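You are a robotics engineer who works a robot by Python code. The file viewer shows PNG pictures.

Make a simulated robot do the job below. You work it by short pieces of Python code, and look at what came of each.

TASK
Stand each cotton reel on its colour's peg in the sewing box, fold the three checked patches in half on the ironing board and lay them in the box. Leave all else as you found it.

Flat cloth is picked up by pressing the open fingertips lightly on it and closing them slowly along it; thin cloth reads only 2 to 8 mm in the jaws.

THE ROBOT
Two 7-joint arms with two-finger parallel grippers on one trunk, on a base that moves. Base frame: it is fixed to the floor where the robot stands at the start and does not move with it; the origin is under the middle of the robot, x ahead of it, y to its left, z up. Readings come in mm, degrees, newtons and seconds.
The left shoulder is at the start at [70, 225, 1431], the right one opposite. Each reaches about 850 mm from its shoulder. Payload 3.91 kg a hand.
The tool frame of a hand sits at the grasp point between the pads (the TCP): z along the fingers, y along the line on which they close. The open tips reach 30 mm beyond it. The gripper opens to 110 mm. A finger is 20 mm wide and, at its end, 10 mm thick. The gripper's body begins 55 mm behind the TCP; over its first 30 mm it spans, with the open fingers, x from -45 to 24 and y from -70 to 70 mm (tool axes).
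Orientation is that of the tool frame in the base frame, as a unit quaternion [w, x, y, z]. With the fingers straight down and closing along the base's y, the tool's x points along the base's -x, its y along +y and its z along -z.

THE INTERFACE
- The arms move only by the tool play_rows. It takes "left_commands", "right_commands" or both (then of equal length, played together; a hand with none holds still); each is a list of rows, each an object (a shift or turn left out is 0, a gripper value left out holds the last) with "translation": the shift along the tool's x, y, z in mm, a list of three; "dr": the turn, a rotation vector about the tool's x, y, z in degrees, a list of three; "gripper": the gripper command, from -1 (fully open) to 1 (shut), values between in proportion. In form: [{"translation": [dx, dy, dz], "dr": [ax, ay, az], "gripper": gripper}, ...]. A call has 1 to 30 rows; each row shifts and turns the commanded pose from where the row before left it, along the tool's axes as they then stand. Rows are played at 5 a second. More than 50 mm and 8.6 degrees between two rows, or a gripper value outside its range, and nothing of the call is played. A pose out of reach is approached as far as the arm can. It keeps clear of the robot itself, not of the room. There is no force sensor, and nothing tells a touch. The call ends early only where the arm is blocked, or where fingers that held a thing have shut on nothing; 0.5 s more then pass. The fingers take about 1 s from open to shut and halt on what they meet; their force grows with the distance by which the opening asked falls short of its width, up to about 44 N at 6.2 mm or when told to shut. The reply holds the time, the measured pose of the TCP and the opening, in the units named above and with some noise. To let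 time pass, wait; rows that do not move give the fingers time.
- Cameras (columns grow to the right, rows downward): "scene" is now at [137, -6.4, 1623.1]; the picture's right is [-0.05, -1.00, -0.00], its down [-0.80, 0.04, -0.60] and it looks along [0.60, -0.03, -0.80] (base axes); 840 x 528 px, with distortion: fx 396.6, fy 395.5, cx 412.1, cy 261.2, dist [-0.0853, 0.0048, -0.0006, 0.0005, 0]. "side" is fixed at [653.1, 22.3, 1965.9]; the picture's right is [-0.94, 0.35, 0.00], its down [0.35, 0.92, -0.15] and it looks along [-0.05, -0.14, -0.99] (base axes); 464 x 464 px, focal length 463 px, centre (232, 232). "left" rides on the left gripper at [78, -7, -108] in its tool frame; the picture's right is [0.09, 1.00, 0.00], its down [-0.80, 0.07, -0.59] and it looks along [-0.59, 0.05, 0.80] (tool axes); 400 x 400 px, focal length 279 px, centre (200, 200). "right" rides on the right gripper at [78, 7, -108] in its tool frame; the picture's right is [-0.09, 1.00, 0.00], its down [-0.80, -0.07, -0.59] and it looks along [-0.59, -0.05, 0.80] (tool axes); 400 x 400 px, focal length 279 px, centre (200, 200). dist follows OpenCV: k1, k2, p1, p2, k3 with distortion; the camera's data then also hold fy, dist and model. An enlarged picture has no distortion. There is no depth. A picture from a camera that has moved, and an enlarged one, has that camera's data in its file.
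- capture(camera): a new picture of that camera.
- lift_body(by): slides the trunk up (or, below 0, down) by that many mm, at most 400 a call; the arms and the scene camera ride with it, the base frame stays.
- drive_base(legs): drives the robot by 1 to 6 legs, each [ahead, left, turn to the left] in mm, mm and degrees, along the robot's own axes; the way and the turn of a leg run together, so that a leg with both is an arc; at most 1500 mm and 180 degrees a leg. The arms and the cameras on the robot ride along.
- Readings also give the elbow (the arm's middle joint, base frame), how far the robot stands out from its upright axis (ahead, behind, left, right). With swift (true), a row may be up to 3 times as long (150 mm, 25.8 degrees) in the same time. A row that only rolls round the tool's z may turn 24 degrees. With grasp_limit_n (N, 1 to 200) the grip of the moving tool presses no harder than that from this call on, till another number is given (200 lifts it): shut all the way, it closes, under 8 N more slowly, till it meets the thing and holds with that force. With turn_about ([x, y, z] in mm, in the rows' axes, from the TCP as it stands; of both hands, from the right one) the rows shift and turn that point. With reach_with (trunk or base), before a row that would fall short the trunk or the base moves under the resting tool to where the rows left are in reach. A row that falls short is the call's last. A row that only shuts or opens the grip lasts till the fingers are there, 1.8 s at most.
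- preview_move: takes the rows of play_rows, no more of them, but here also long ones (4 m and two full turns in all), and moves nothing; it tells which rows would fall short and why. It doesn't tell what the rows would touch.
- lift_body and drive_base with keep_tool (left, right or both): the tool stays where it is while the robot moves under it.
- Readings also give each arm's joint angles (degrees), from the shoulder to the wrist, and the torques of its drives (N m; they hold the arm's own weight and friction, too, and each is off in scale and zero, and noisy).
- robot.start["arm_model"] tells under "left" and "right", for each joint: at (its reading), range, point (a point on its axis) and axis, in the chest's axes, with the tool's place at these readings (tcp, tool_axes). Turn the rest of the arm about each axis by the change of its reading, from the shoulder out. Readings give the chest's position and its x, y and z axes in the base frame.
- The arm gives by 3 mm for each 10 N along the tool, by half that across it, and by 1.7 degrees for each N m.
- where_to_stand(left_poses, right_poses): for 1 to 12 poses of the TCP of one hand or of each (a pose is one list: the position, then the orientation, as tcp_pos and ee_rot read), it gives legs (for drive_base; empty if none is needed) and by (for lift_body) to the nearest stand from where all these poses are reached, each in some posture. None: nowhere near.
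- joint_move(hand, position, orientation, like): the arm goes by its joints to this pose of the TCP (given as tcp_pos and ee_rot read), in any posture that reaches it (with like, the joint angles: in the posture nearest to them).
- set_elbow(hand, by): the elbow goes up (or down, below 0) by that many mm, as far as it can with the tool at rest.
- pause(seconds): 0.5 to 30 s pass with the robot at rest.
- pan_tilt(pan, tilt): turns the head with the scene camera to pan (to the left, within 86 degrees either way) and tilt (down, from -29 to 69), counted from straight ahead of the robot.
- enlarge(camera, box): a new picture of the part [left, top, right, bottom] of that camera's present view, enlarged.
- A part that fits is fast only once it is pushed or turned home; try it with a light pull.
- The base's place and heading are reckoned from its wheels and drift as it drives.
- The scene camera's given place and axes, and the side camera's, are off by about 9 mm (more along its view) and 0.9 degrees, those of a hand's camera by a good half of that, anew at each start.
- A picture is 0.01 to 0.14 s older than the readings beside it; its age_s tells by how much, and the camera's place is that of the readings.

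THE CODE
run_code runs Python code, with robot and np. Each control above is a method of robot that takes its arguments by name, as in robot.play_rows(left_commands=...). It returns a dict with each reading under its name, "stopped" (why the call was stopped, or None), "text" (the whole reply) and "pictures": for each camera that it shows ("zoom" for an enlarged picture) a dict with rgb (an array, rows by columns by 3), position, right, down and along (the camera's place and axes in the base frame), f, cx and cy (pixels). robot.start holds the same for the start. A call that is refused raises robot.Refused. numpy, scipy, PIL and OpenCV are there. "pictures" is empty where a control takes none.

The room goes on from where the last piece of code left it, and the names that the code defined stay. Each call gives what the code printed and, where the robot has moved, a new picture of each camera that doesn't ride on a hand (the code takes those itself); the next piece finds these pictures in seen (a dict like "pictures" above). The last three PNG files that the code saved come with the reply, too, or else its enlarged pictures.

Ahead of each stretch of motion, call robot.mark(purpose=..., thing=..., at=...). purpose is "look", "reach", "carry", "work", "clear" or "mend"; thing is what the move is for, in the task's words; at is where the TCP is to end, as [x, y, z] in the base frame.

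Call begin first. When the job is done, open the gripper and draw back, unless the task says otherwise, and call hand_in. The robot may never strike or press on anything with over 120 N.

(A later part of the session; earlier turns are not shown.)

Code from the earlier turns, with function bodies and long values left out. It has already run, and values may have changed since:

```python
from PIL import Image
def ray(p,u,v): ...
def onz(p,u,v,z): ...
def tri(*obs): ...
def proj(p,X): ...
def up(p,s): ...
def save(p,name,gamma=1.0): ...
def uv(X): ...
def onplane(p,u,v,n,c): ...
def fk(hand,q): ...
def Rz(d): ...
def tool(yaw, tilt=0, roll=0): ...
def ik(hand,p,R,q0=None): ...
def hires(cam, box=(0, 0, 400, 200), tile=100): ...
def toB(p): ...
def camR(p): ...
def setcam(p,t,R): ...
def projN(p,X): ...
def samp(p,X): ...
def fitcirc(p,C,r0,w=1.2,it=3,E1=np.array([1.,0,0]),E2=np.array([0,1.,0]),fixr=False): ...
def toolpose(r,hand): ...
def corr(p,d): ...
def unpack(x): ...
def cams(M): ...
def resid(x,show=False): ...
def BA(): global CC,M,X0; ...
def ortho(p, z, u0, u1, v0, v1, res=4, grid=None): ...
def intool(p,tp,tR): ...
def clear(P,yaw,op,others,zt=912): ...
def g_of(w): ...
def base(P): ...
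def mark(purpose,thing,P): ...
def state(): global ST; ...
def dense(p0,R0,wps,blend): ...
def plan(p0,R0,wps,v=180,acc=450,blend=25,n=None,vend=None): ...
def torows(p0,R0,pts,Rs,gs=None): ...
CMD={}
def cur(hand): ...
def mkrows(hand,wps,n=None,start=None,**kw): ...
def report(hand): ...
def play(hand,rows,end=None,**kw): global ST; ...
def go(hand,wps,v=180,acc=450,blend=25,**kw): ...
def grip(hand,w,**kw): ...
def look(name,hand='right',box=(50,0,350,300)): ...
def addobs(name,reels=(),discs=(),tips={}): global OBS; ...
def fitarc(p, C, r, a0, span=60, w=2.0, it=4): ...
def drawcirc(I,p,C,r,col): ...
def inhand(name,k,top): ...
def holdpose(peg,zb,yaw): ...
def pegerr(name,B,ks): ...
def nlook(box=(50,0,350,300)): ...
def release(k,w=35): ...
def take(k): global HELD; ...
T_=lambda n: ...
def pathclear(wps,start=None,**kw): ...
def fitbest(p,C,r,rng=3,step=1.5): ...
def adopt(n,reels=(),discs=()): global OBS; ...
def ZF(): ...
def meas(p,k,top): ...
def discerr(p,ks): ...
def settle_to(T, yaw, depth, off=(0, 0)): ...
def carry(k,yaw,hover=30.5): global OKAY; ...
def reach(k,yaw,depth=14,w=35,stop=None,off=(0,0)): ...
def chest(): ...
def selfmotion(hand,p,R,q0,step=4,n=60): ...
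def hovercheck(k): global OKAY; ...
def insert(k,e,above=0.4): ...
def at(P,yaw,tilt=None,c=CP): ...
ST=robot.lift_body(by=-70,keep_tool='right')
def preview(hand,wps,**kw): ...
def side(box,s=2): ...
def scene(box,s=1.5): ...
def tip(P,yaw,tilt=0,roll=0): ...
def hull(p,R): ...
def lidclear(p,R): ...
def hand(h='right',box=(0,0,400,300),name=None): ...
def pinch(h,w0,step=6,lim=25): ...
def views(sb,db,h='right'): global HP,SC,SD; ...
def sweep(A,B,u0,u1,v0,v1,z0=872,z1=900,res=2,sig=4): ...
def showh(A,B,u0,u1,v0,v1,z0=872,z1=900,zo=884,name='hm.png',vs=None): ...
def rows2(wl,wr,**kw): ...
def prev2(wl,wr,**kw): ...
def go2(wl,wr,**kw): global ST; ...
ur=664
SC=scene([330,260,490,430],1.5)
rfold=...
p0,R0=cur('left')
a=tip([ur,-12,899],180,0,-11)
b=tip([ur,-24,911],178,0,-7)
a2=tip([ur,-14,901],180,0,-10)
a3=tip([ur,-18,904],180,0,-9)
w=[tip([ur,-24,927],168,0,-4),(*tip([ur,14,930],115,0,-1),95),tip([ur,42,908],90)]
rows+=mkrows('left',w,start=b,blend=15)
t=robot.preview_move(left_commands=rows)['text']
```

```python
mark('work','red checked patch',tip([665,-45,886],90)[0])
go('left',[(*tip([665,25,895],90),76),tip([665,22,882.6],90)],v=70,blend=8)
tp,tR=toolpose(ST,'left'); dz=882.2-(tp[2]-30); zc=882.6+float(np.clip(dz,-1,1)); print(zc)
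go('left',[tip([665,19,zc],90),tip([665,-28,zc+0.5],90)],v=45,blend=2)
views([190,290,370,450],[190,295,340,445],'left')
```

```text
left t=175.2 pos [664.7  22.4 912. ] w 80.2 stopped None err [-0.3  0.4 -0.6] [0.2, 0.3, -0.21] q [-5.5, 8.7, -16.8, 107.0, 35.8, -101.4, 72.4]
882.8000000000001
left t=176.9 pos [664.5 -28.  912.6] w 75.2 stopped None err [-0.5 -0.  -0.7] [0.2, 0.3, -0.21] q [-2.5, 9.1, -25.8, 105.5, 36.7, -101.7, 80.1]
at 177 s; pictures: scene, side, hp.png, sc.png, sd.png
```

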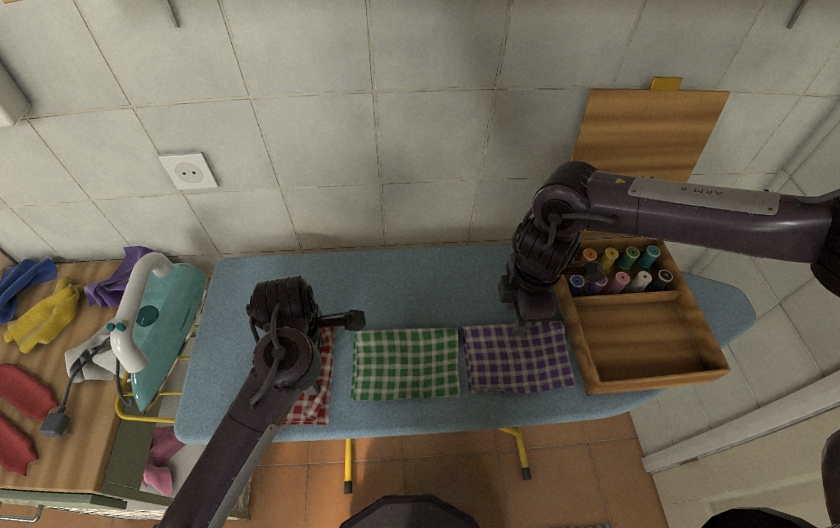

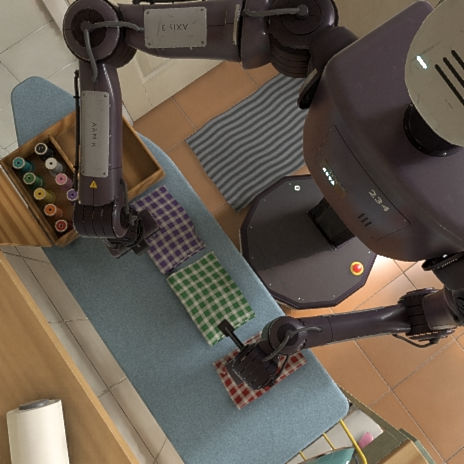

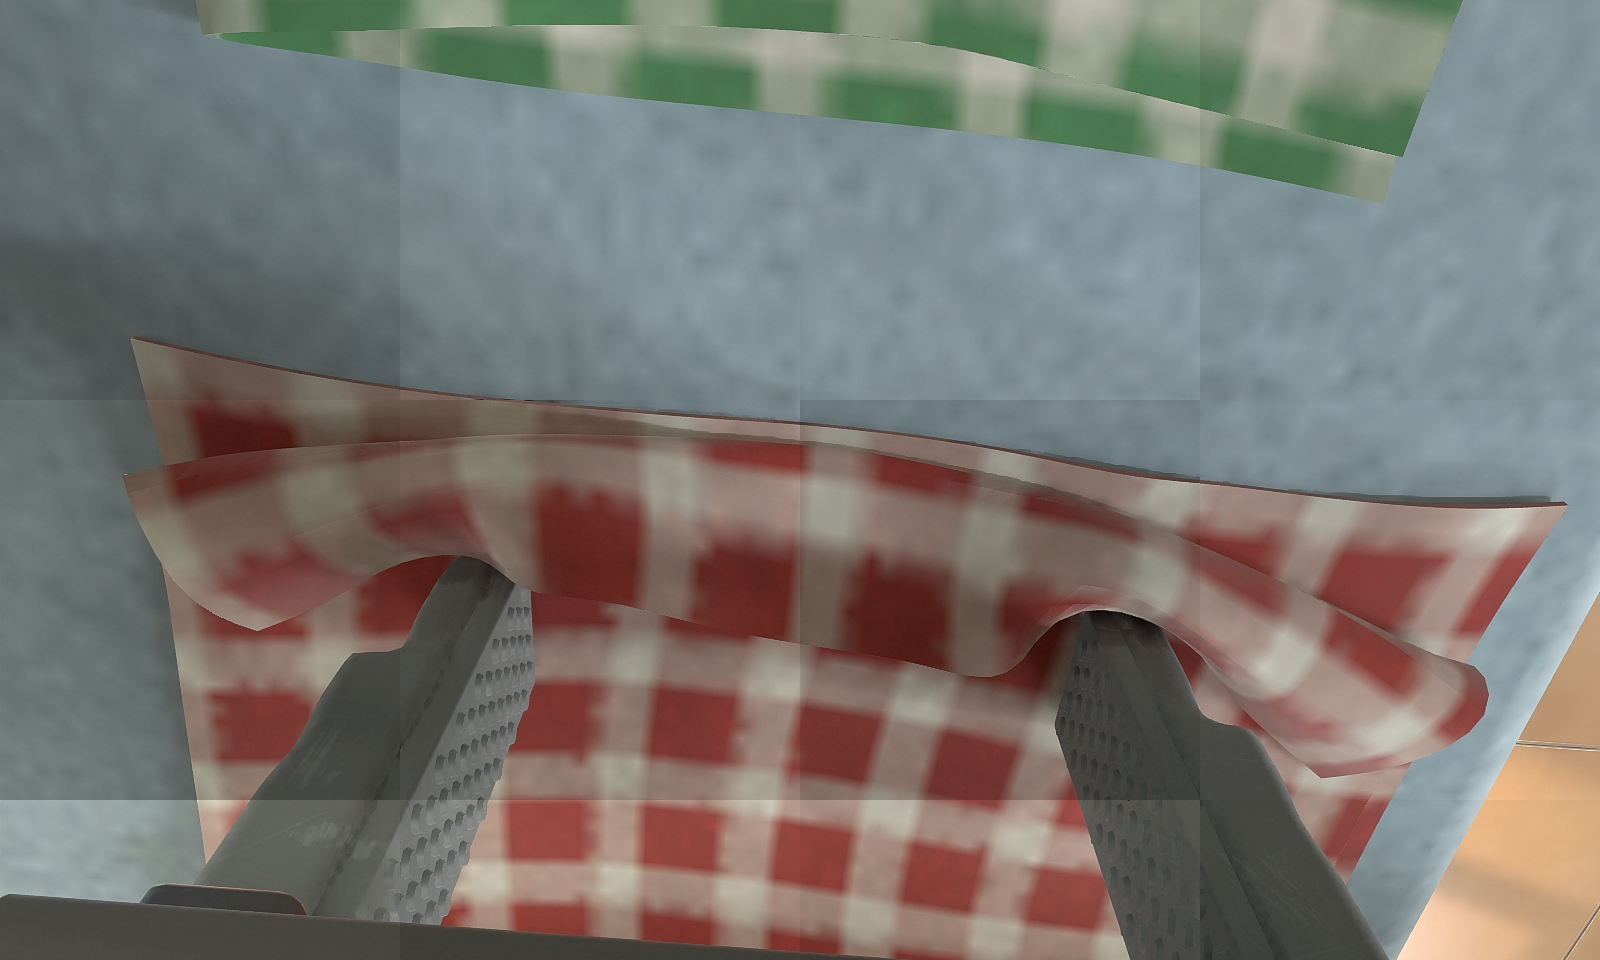

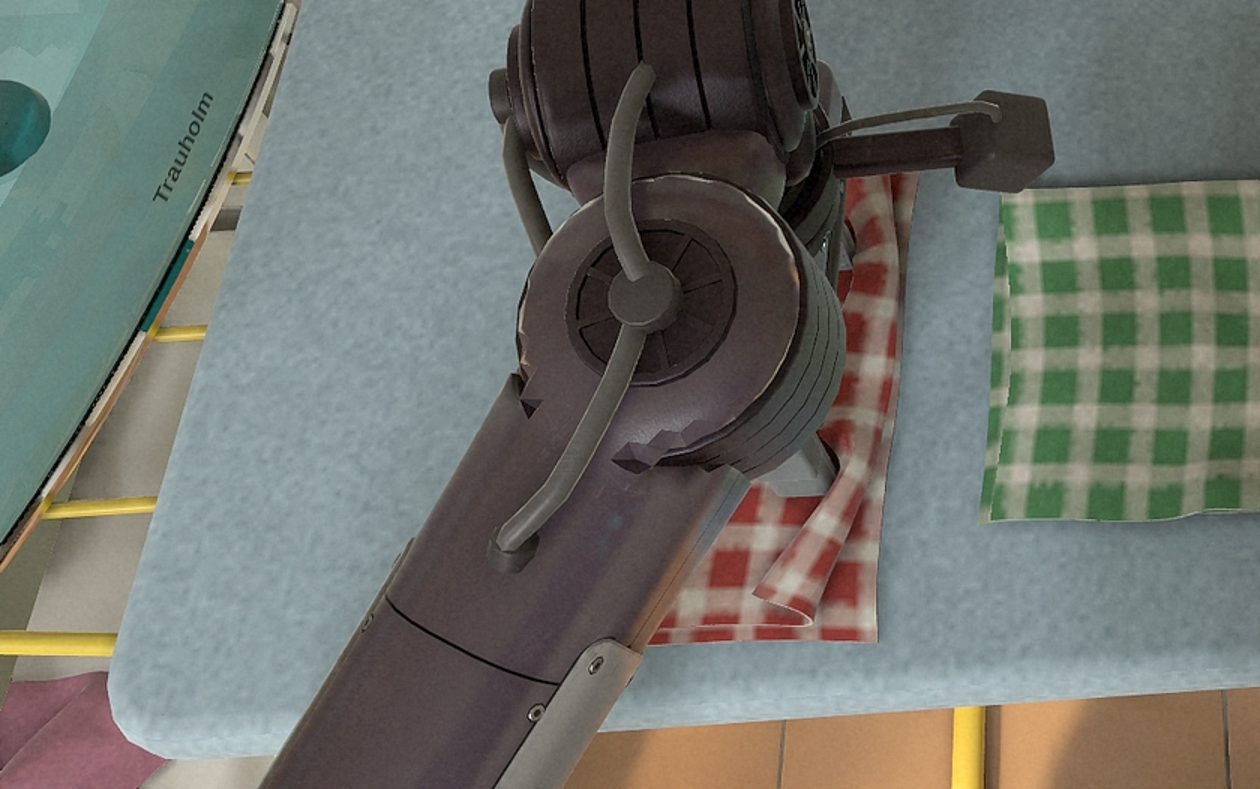

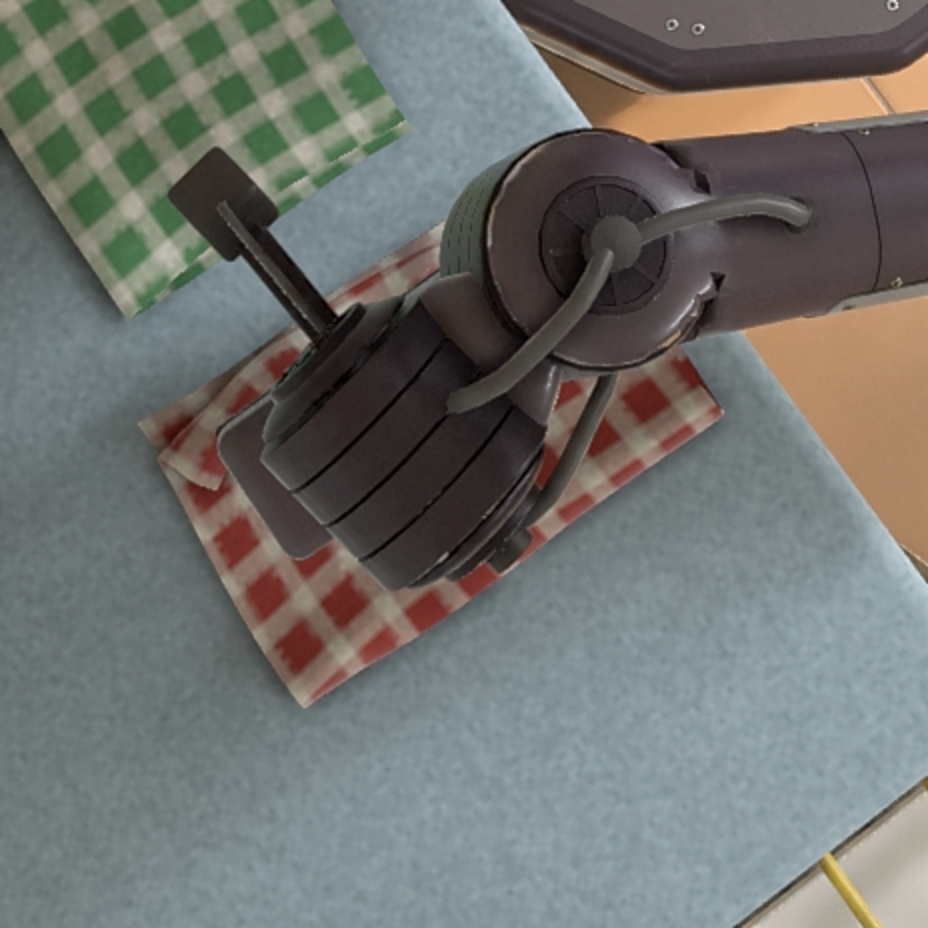

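```python
go('left',[(*tip([664,-36,890],90),104),tip([663,-50,893],90),tip([662,-68,891],90)],v=35,blend=8)
views([190,290,370,450],[190,295,340,445],'left')
```

```text
left t=178.5 pos [661.8 -67.8 920.4] w 104.1 stopped None err [-0.2  0.2 -0.6] [0.32, -0.04, -0.21] q [0.5, 9.4, -33.1, 105.1, 37.4, -102.8, 86.7]
at 179 s; pictures: scene, side, hp.png, sc.png, sd.png
```

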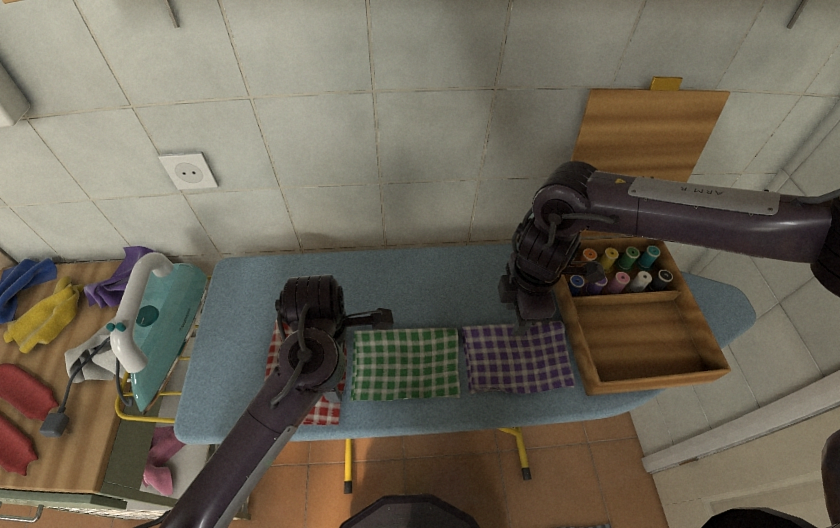

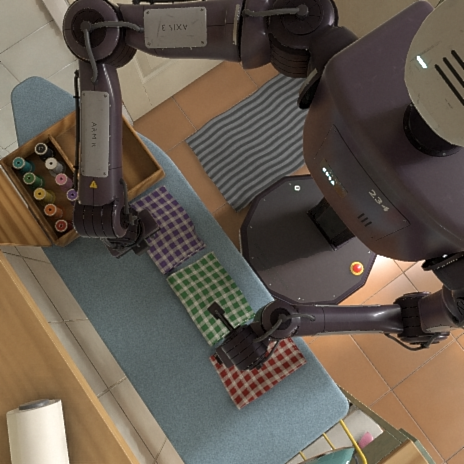

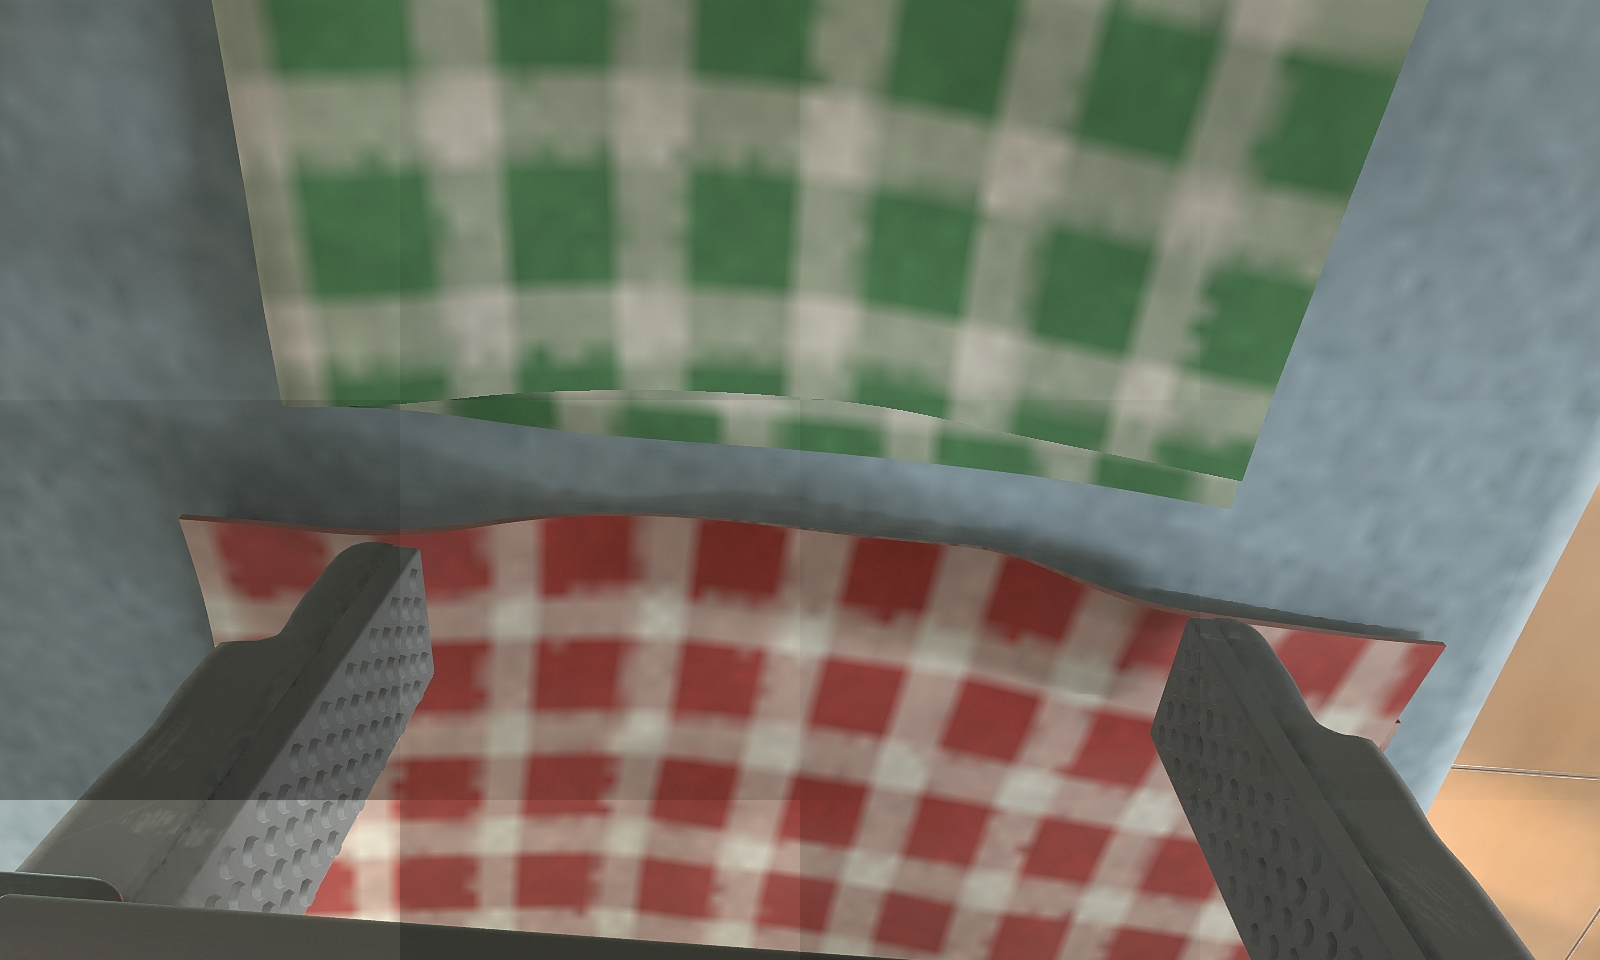

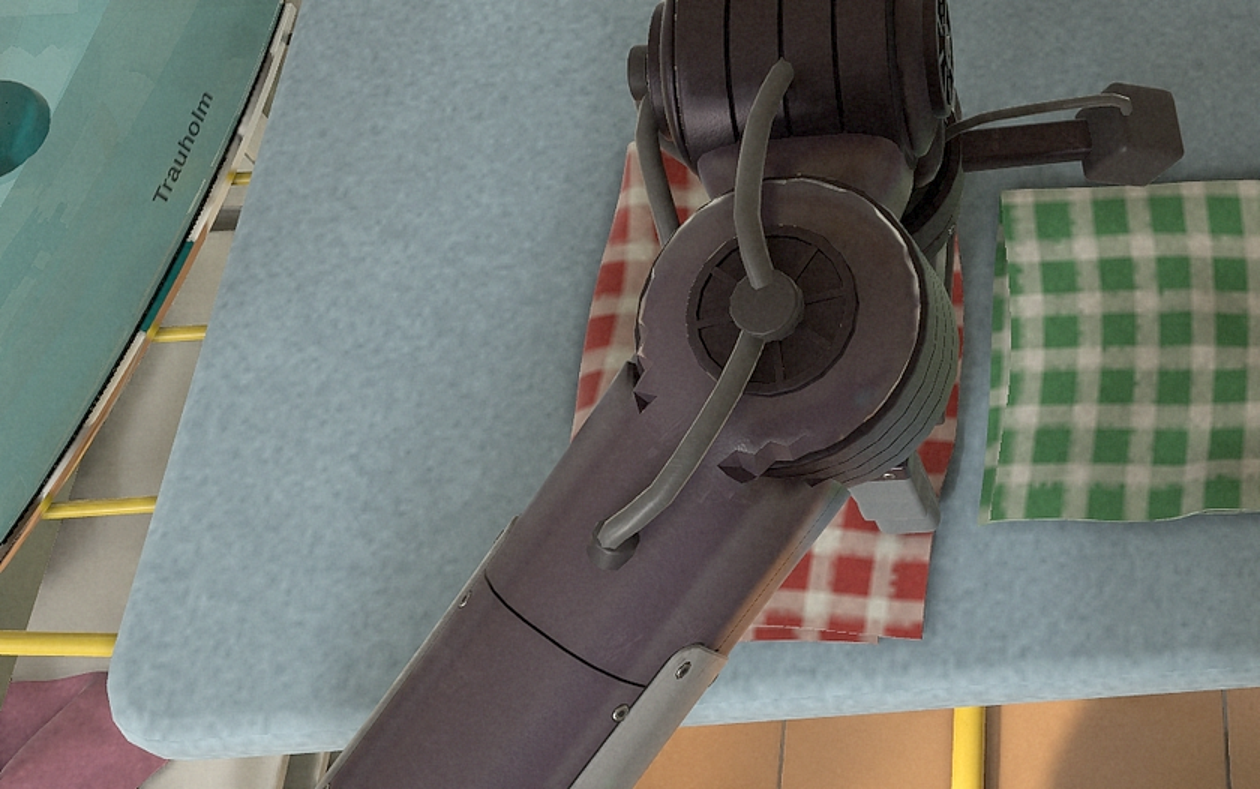

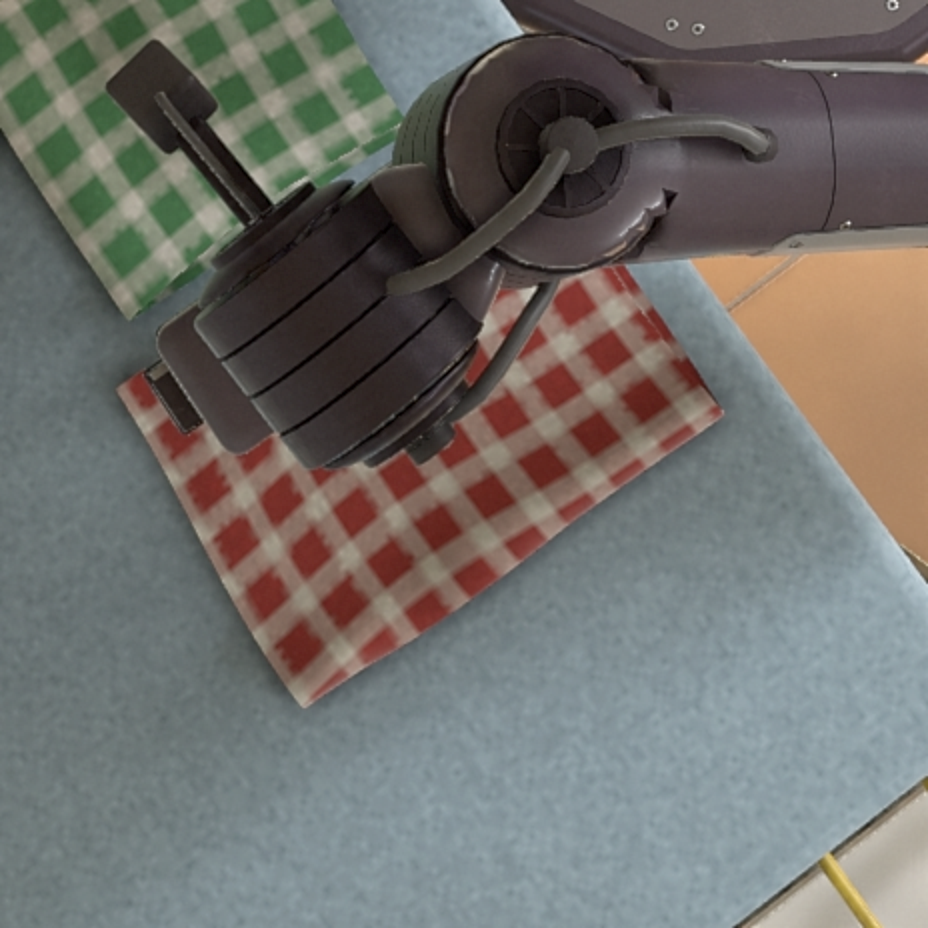

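```python
print(onz(SC,923,638,881),onz(SC,877,642,880),onz(SD,117,390,881))
mark('work','red checked patch',tip([662,-14,881],90)[0])
p0,R0=cur('left')
pts=[tip([662,v,z],90)[0] for v,z in ((-60,894),(-44,895),(-35,889),(-33,883),(-33,881),(-33,881),(-30,881),(-25,881),(-19,881),(-14,881),(-14,881))]
play('left',torows(p0,R0,pts,[R0]*len(pts)),(pts[-1],R0))
w=[tip([662,-13,905],90),tip([560,85,950],90,0,-20)]
assert preview('left',w)
mark('clear','red checked patch',w[-1][0])
go('left',w,blend=14)
SC=scene([220,290,600,450],2); SD=side([100,170,330,430],2.5); save(SC,'sc.png',0.8)
Image.fromarray(ortho(SD,882,550,780,-500,100,2.5,20)).save('o1.png')
```

```text
[566.7 -73.2 881. ] [566.5 -57.4 880. ] [750.1 -75.5 881. ]
left t=180.8 pos [661.5 -14.8 911.2] w 104.1 stopped None err [-0.5 -0.8  0.2] [0.0, 0.0, -0.21] q [-4.2, 9.0, -23.2, 106.5, 36.8, -101.0, 77.6]
  preview: left hand would fall short: row 7 (row 7: the arm would meet the robot's body; short by 11.0 mm and 1.0 degrees; another posture of the arm reaches the last pose; with reach_with the robot looks for a place from which the rows are in reach)
Traceback (most recent call last):
  File "code73", line 8, in <module>
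    assert preview('left',w)
           ~~~~~~~^^^^^^^^^^
AssertionError
at 181 s; pictures: scene, side
```

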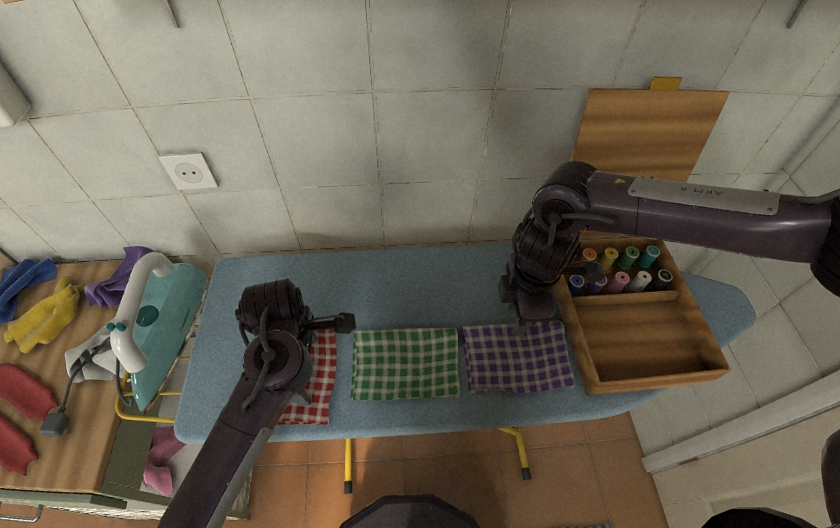

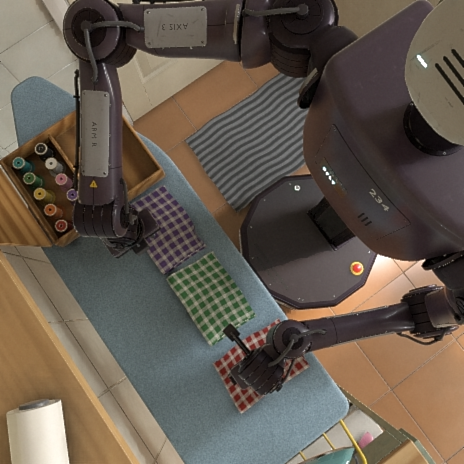

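```python
cands=[tip([575,110,945],90,0,-10),tip([560,120,945],100,0,-12),tip([555,130,940],110,0,-8),tip([570,115,935],100,0,0),tip([540,150,940],110,0,-10)]
for c in cands:
    X=hull(*c); r=np.linalg.norm(X[:,:2]-[265,-177],axis=1); print(c[0],'max r',r[X[:,2]<1040].max().round()); preview('left',[tip([662,-13,905],90),c],blend=14)
```

```text
[569.8 110.  974.5] max r 444.0
  preview: every row is in reach
[553.9 118.9 974.3] max r 433.0
  preview: every row is in reach
[551.1 128.6 969.7] max r 494.0
  preview: every row is in reach
[570. 115. 965.] max r 505.0
  preview: every row is in reach
[535.1 148.2 969.5] max r 497.0
  preview: every row is in reach
at 181 s; pictures: scene, side
```

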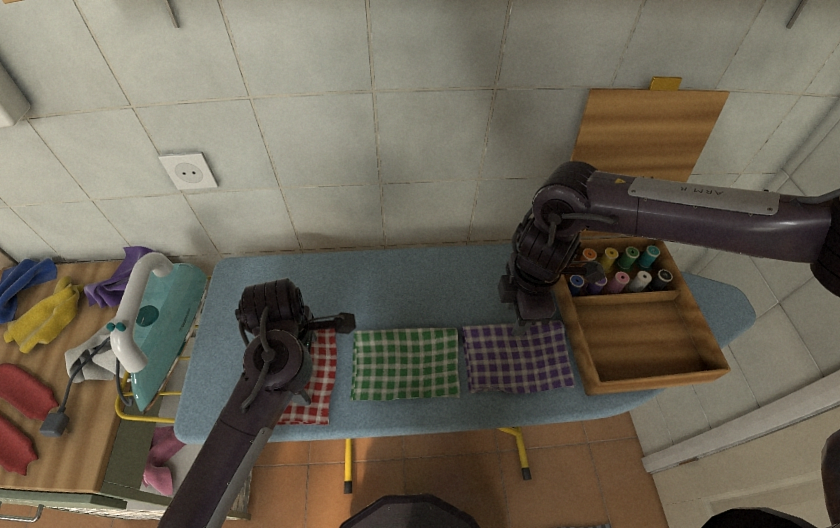

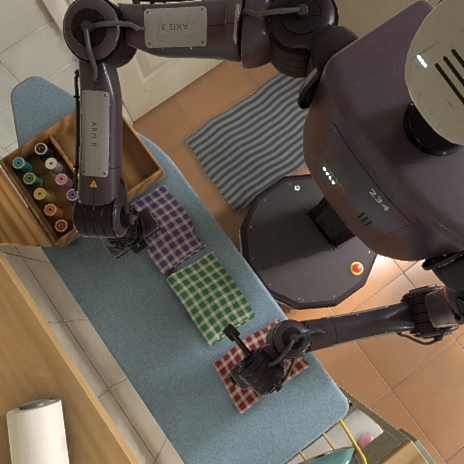

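```python
w=[tip([662,-13,905],90),cands[1]]
mark('clear','red checked patch',w[-1][0])
go('left',w,blend=14)
SC=scene([220,290,600,450],2); SD=side([100,170,330,430],2.5); save(SC,'sc.png',0.8)
Image.fromarray(ortho(SD,882,550,780,-500,100,2.5,20)).save('o1.png')
HP=hand(name='hp')
showh(HP,SC,680,760,-460,-300,vs=[-360,-372,-383,-394,-406])
```

```text
left t=182.8 pos [554.  120.2 974. ] w 104.1 stopped None err [ 0.1  1.3 -0.3] [-0.14, 0.04, -0.22] q [-34.1, 2.8, 1.5, 137.0, 47.0, -91.6, 53.8]
        690   698   706   714   722   730   738   746   754
 -360     - 881.5 884.5 888.0 891.0 890.5 889.5     -     -
 -372     -     - 884.0 888.0 891.0 891.0 890.5     -     -
 -383 880.0 880.5 882.5     - 891.0 891.5     -     -     -
 -394 881.0 881.0 881.5     -     -     -     -     - 879.0
 -406 880.5 881.0 882.0     -     -     -     -     - 879.0
at 183 s; pictures: scene, side, o1.png, hp.png, hm.png
```

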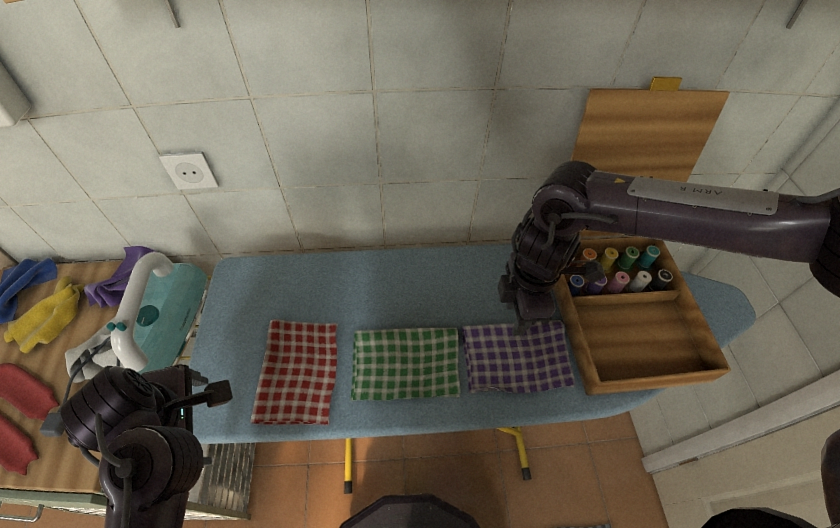

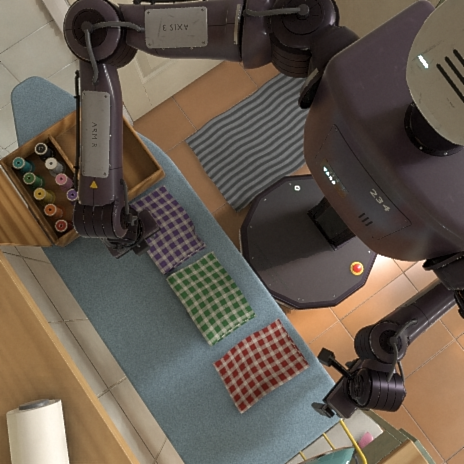

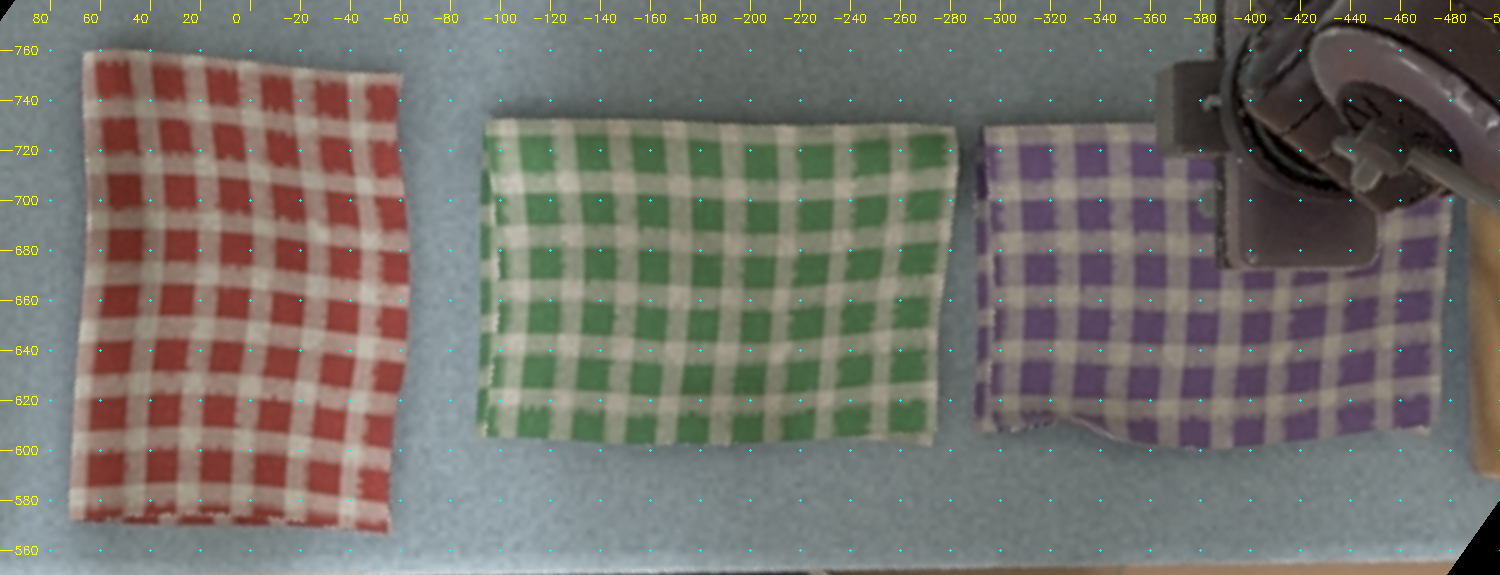

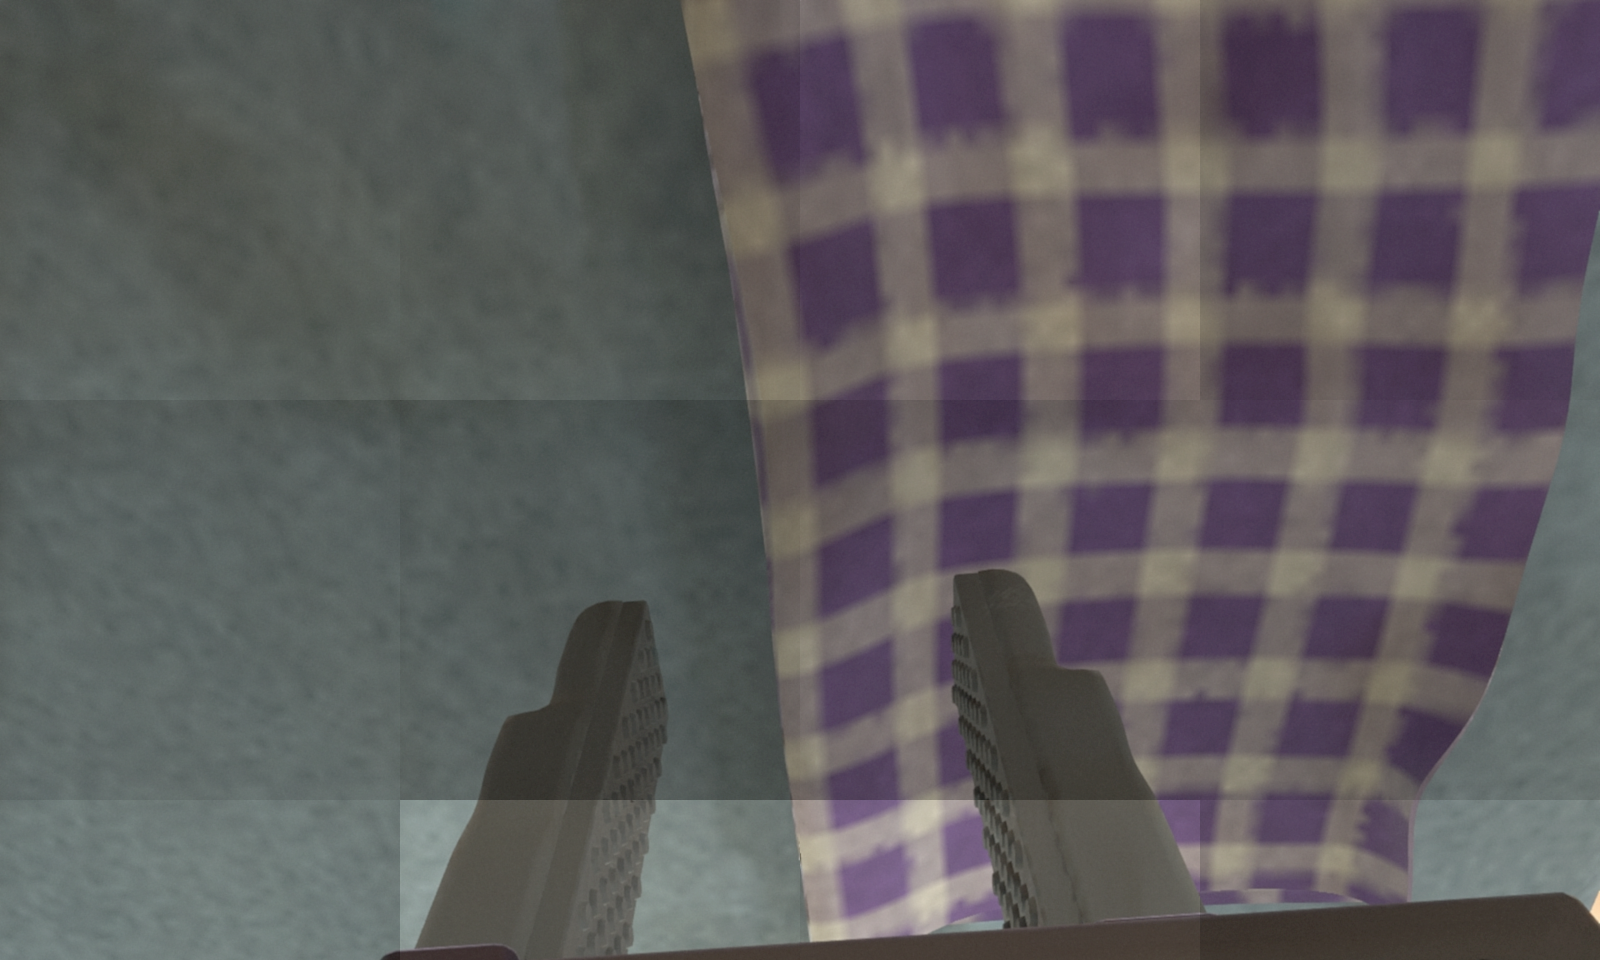

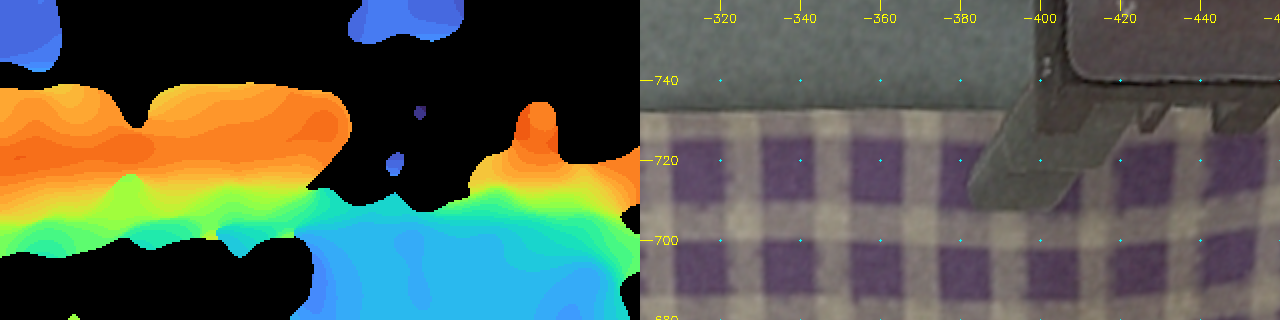

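```python
CMD['right']=(CMD['right'][0]+np.array([0.4,1.1,0.0]),CMD['right'][1])
def creasepinch(h,near,yaw,dirv,w0,zc,lim=25):
    # near: point (u,v) of the still finger's inner face; dirv: unit vector from it toward the crease
    p0,R0=cur(h); ws=[w for w in np.arange(w0-6,9,-6)]+[0]; pts=[];gs=[]
    for w in ws:
        pts.append(tip(np.r_[np.array(near)+np.array(dirv)*max(w,2)/2,zc],yaw,PT)[0]); gs.append(g_of(w))
    # the fingers start about a row late
    pts=[p0]+pts+[pts[-1]]*2; gs=gs+[None]*3
    global ST
    ST=robot.play_rows(**{h+'_commands':torows(p0,R0,pts,[R0]*len(pts),gs)},grasp_limit_n=lim); CMD[h]=(pts[-1],R0); report(h)
    if ST['stopped']: CMD.pop(h)
PT=0; vp=-385
mark('reach','purple checked patch',tip([724,vp,880],90)[0])
go('right',[(*tip([725,vp,900],90),34),tip([725,vp,879.8],90)],v=50)
creasepinch('right',(708,vp),90,(1,0),34,879.8)
views([440,270,600,440],[70,170,220,320])
```

```text
right t=184.2 pos [ 725.5 -385.1  911. ] w 33.8 stopped None err [ 0.5 -0.1  1.2] [-0.12, 0.34, 0.21] q [78.1, 40.7, -108.7, 89.6, -63.7, -8.7, 48.0]
right t=186.4 pos [ 710.7 -384.6  911.1] w 2.3 stopped None err [1.7 0.4 1.3] [-0.04, -0.32, -0.05] q [77.6, 42.9, -108.6, 93.8, -63.3, -11.2, 49.8]
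at 186 s; pictures: scene, side, hp.png, sc.png, sd.png
```

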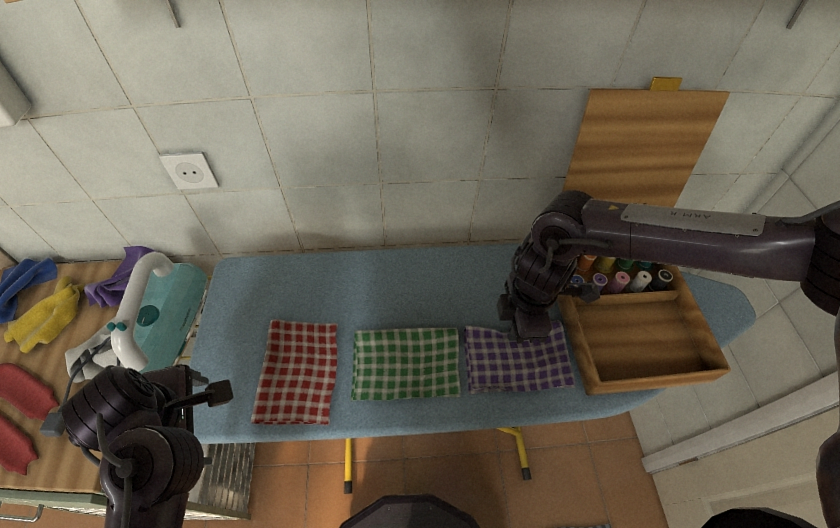

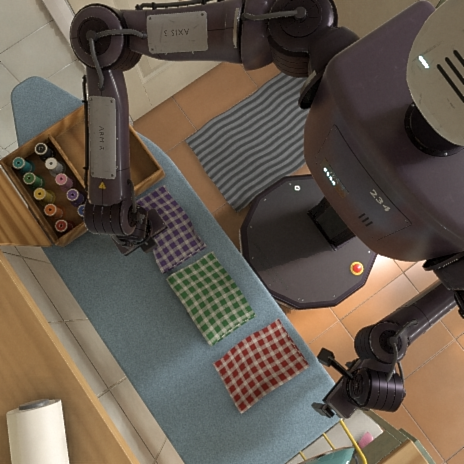

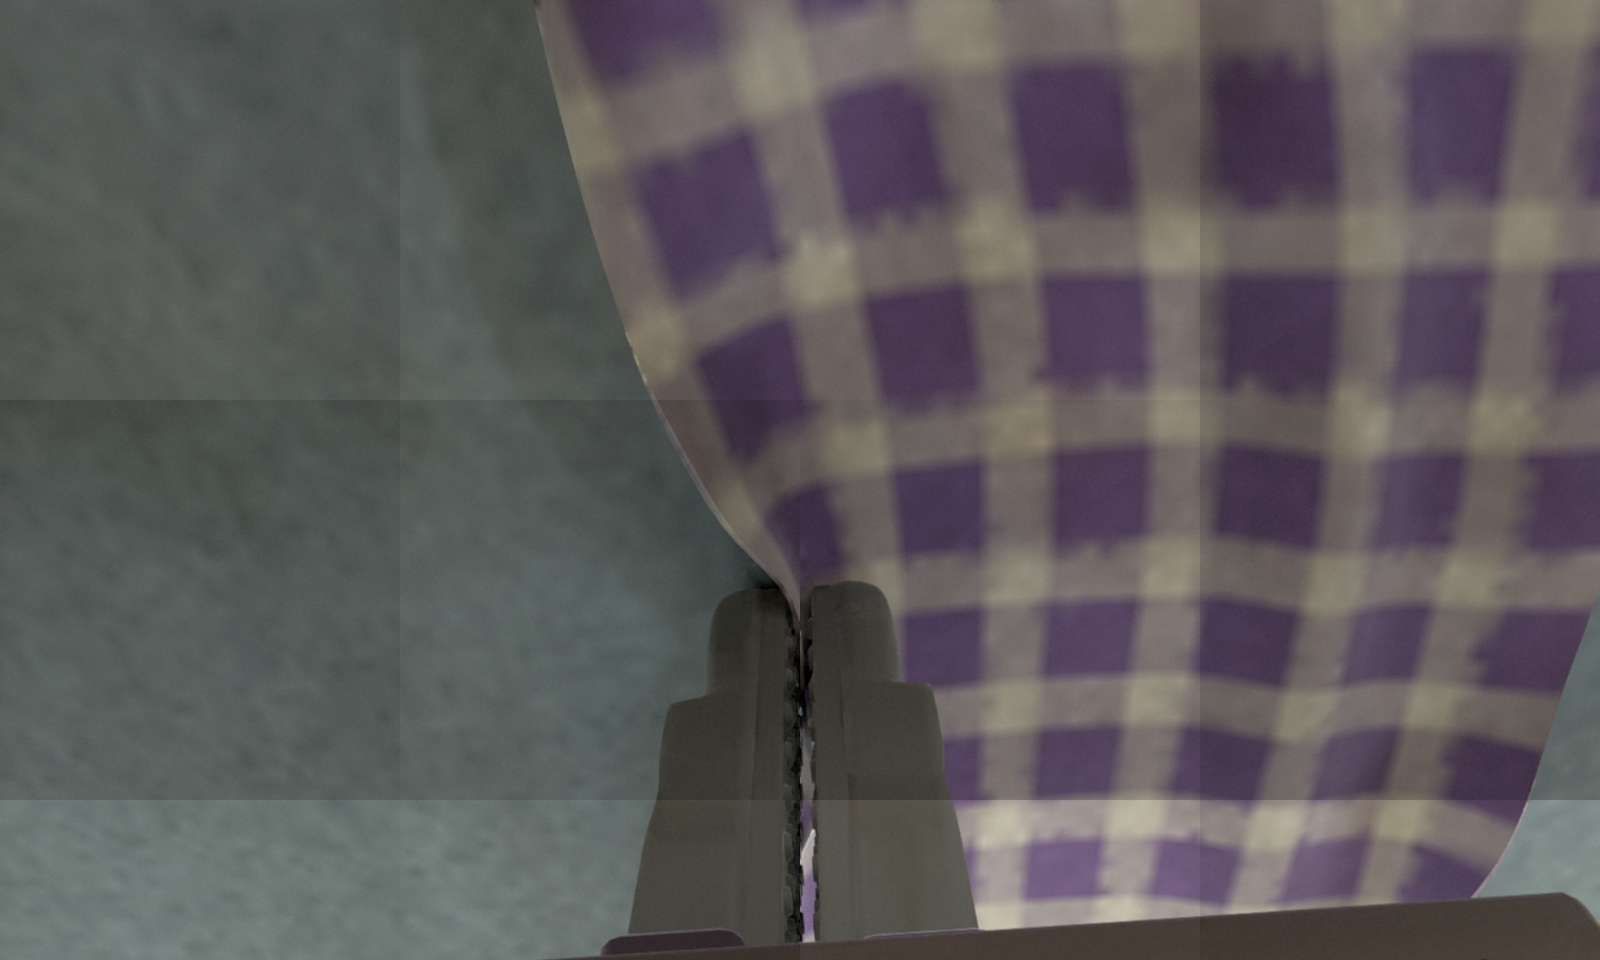

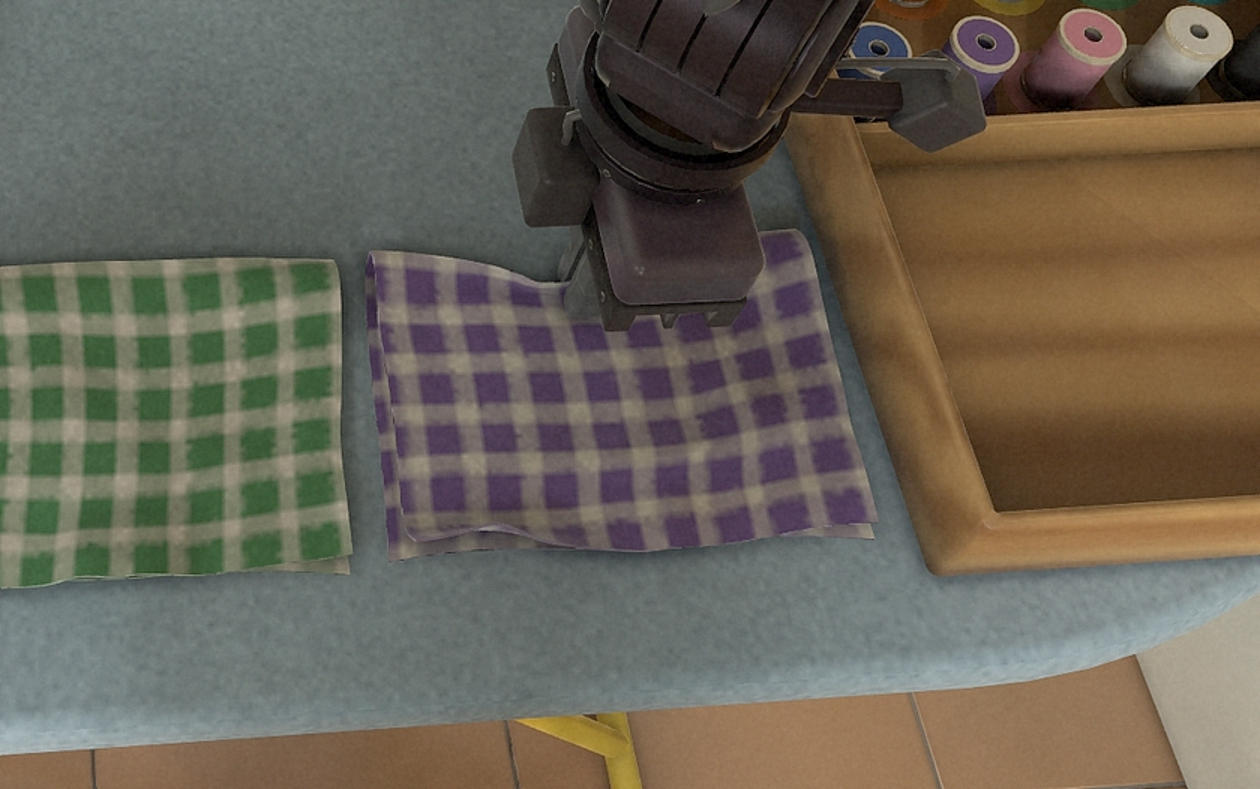

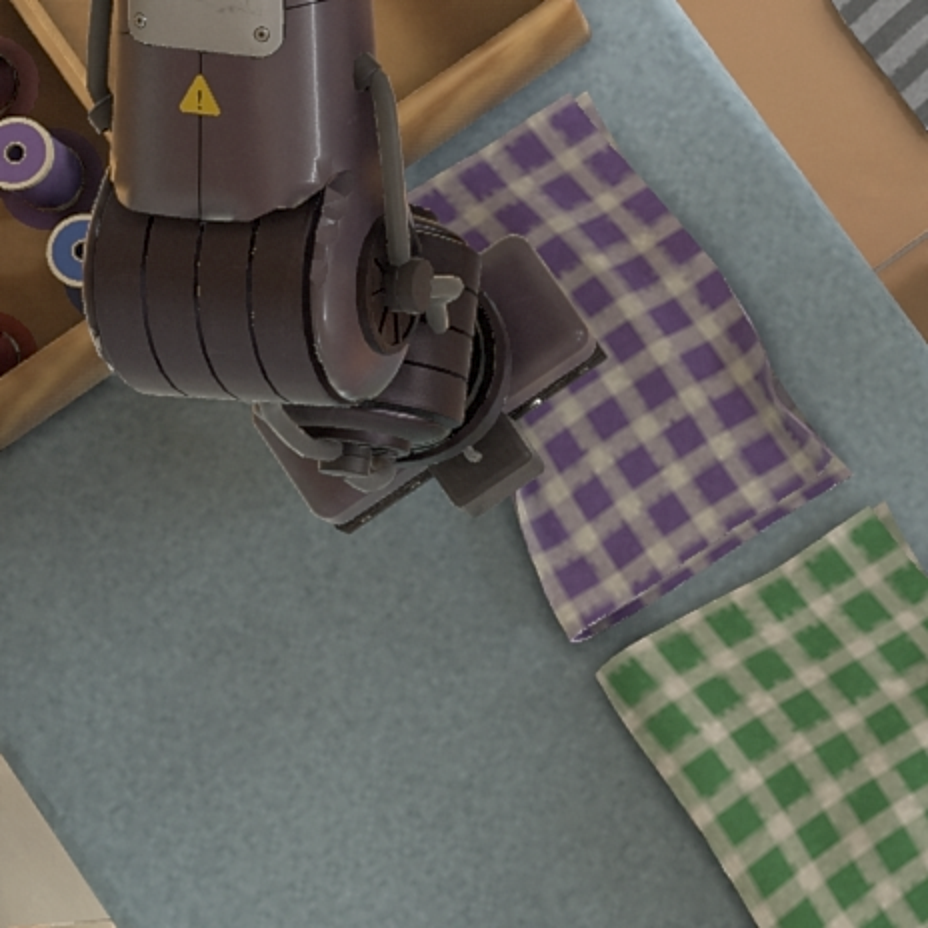

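```python
vb=-609
lift=[tip([695,vp,940],90),tip([675,vp,1000],90),tip([675,vp-10,1062],90)]
over=[tip([675,vb,1062],90),tip([665,vb,1020],90)]
lay=[tip([622,vb,1003],90),tip([626,vb,985],90),tip([680,vb,950],90,0,5),tip([722,vb,895],90,0,10)]
ok=preview('right',lift+over+lay)
cp,cR=chest(); q=ST['right_joint angles']
for w in lift+over+lay:
    q,e_=ik('right',cR.T@(w[0]-cp),cR.T@w[1],q); print(q,round(e_,1),cp+cR@fk('right',q)[2][3])
assert ok
mark('carry','purple checked patch',lay[-1][0])
go('right',lift,v=110)
views([440,240,640,440],[70,150,220,300])
```

```text
preview: every row is in reach
[  89.2   46.  -113.8  103.5  -66.3   -6.    56.1] 0.0 [ 549.5 -601.7 1350.5]
[ 102.8   48.7 -119.4  113.9  -68.6    0.    62.9] 0.0 [ 536.3 -612.1 1399. ]
[ 117.2   49.9 -124.3  118.   -70.7    9.3   64.3] 0.0 [ 516.3 -617.2 1445.8]
[ 123.6   77.3 -129.9  101.8  -81.7    5.5   22.3] 0.0 [ 402.4 -687.4 1395.7]
[ 109.9   79.7 -121.6  102.2  -77.6    1.    21.5] 0.0 [ 397.8 -690.2 1376. ]
[  95.1   88.1 -107.7  109.3  -78.    -3.9   20.6] 0.0 [ 357.3 -697.2 1358.2]
[  88.7   86.6 -104.6  107.4  -74.8   -4.7   20.1] 0.0 [ 365.1 -696.3 1355.8]
[  91.4   69.4 -114.7   89.   -71.4    2.6   19.4] 0.0 [ 450.7 -672.7 1356.5]
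[  82.9   52.1 -116.5   65.5  -68.4   11.5   15. ] 0.0 [ 523.9 -624.1 1328.3]
right t=188.8 pos [ 675.1 -394.4 1092.2] w 2.3 stopped None err [0.1 0.6 0.2] [-0.09, -0.07, -0.05] q [112.1, 51.8, -117.4, 118.5, -75.1, 6.9, 64.4]
at 192 s; pictures: scene, side, hp.png, sc.png, sd.png
```

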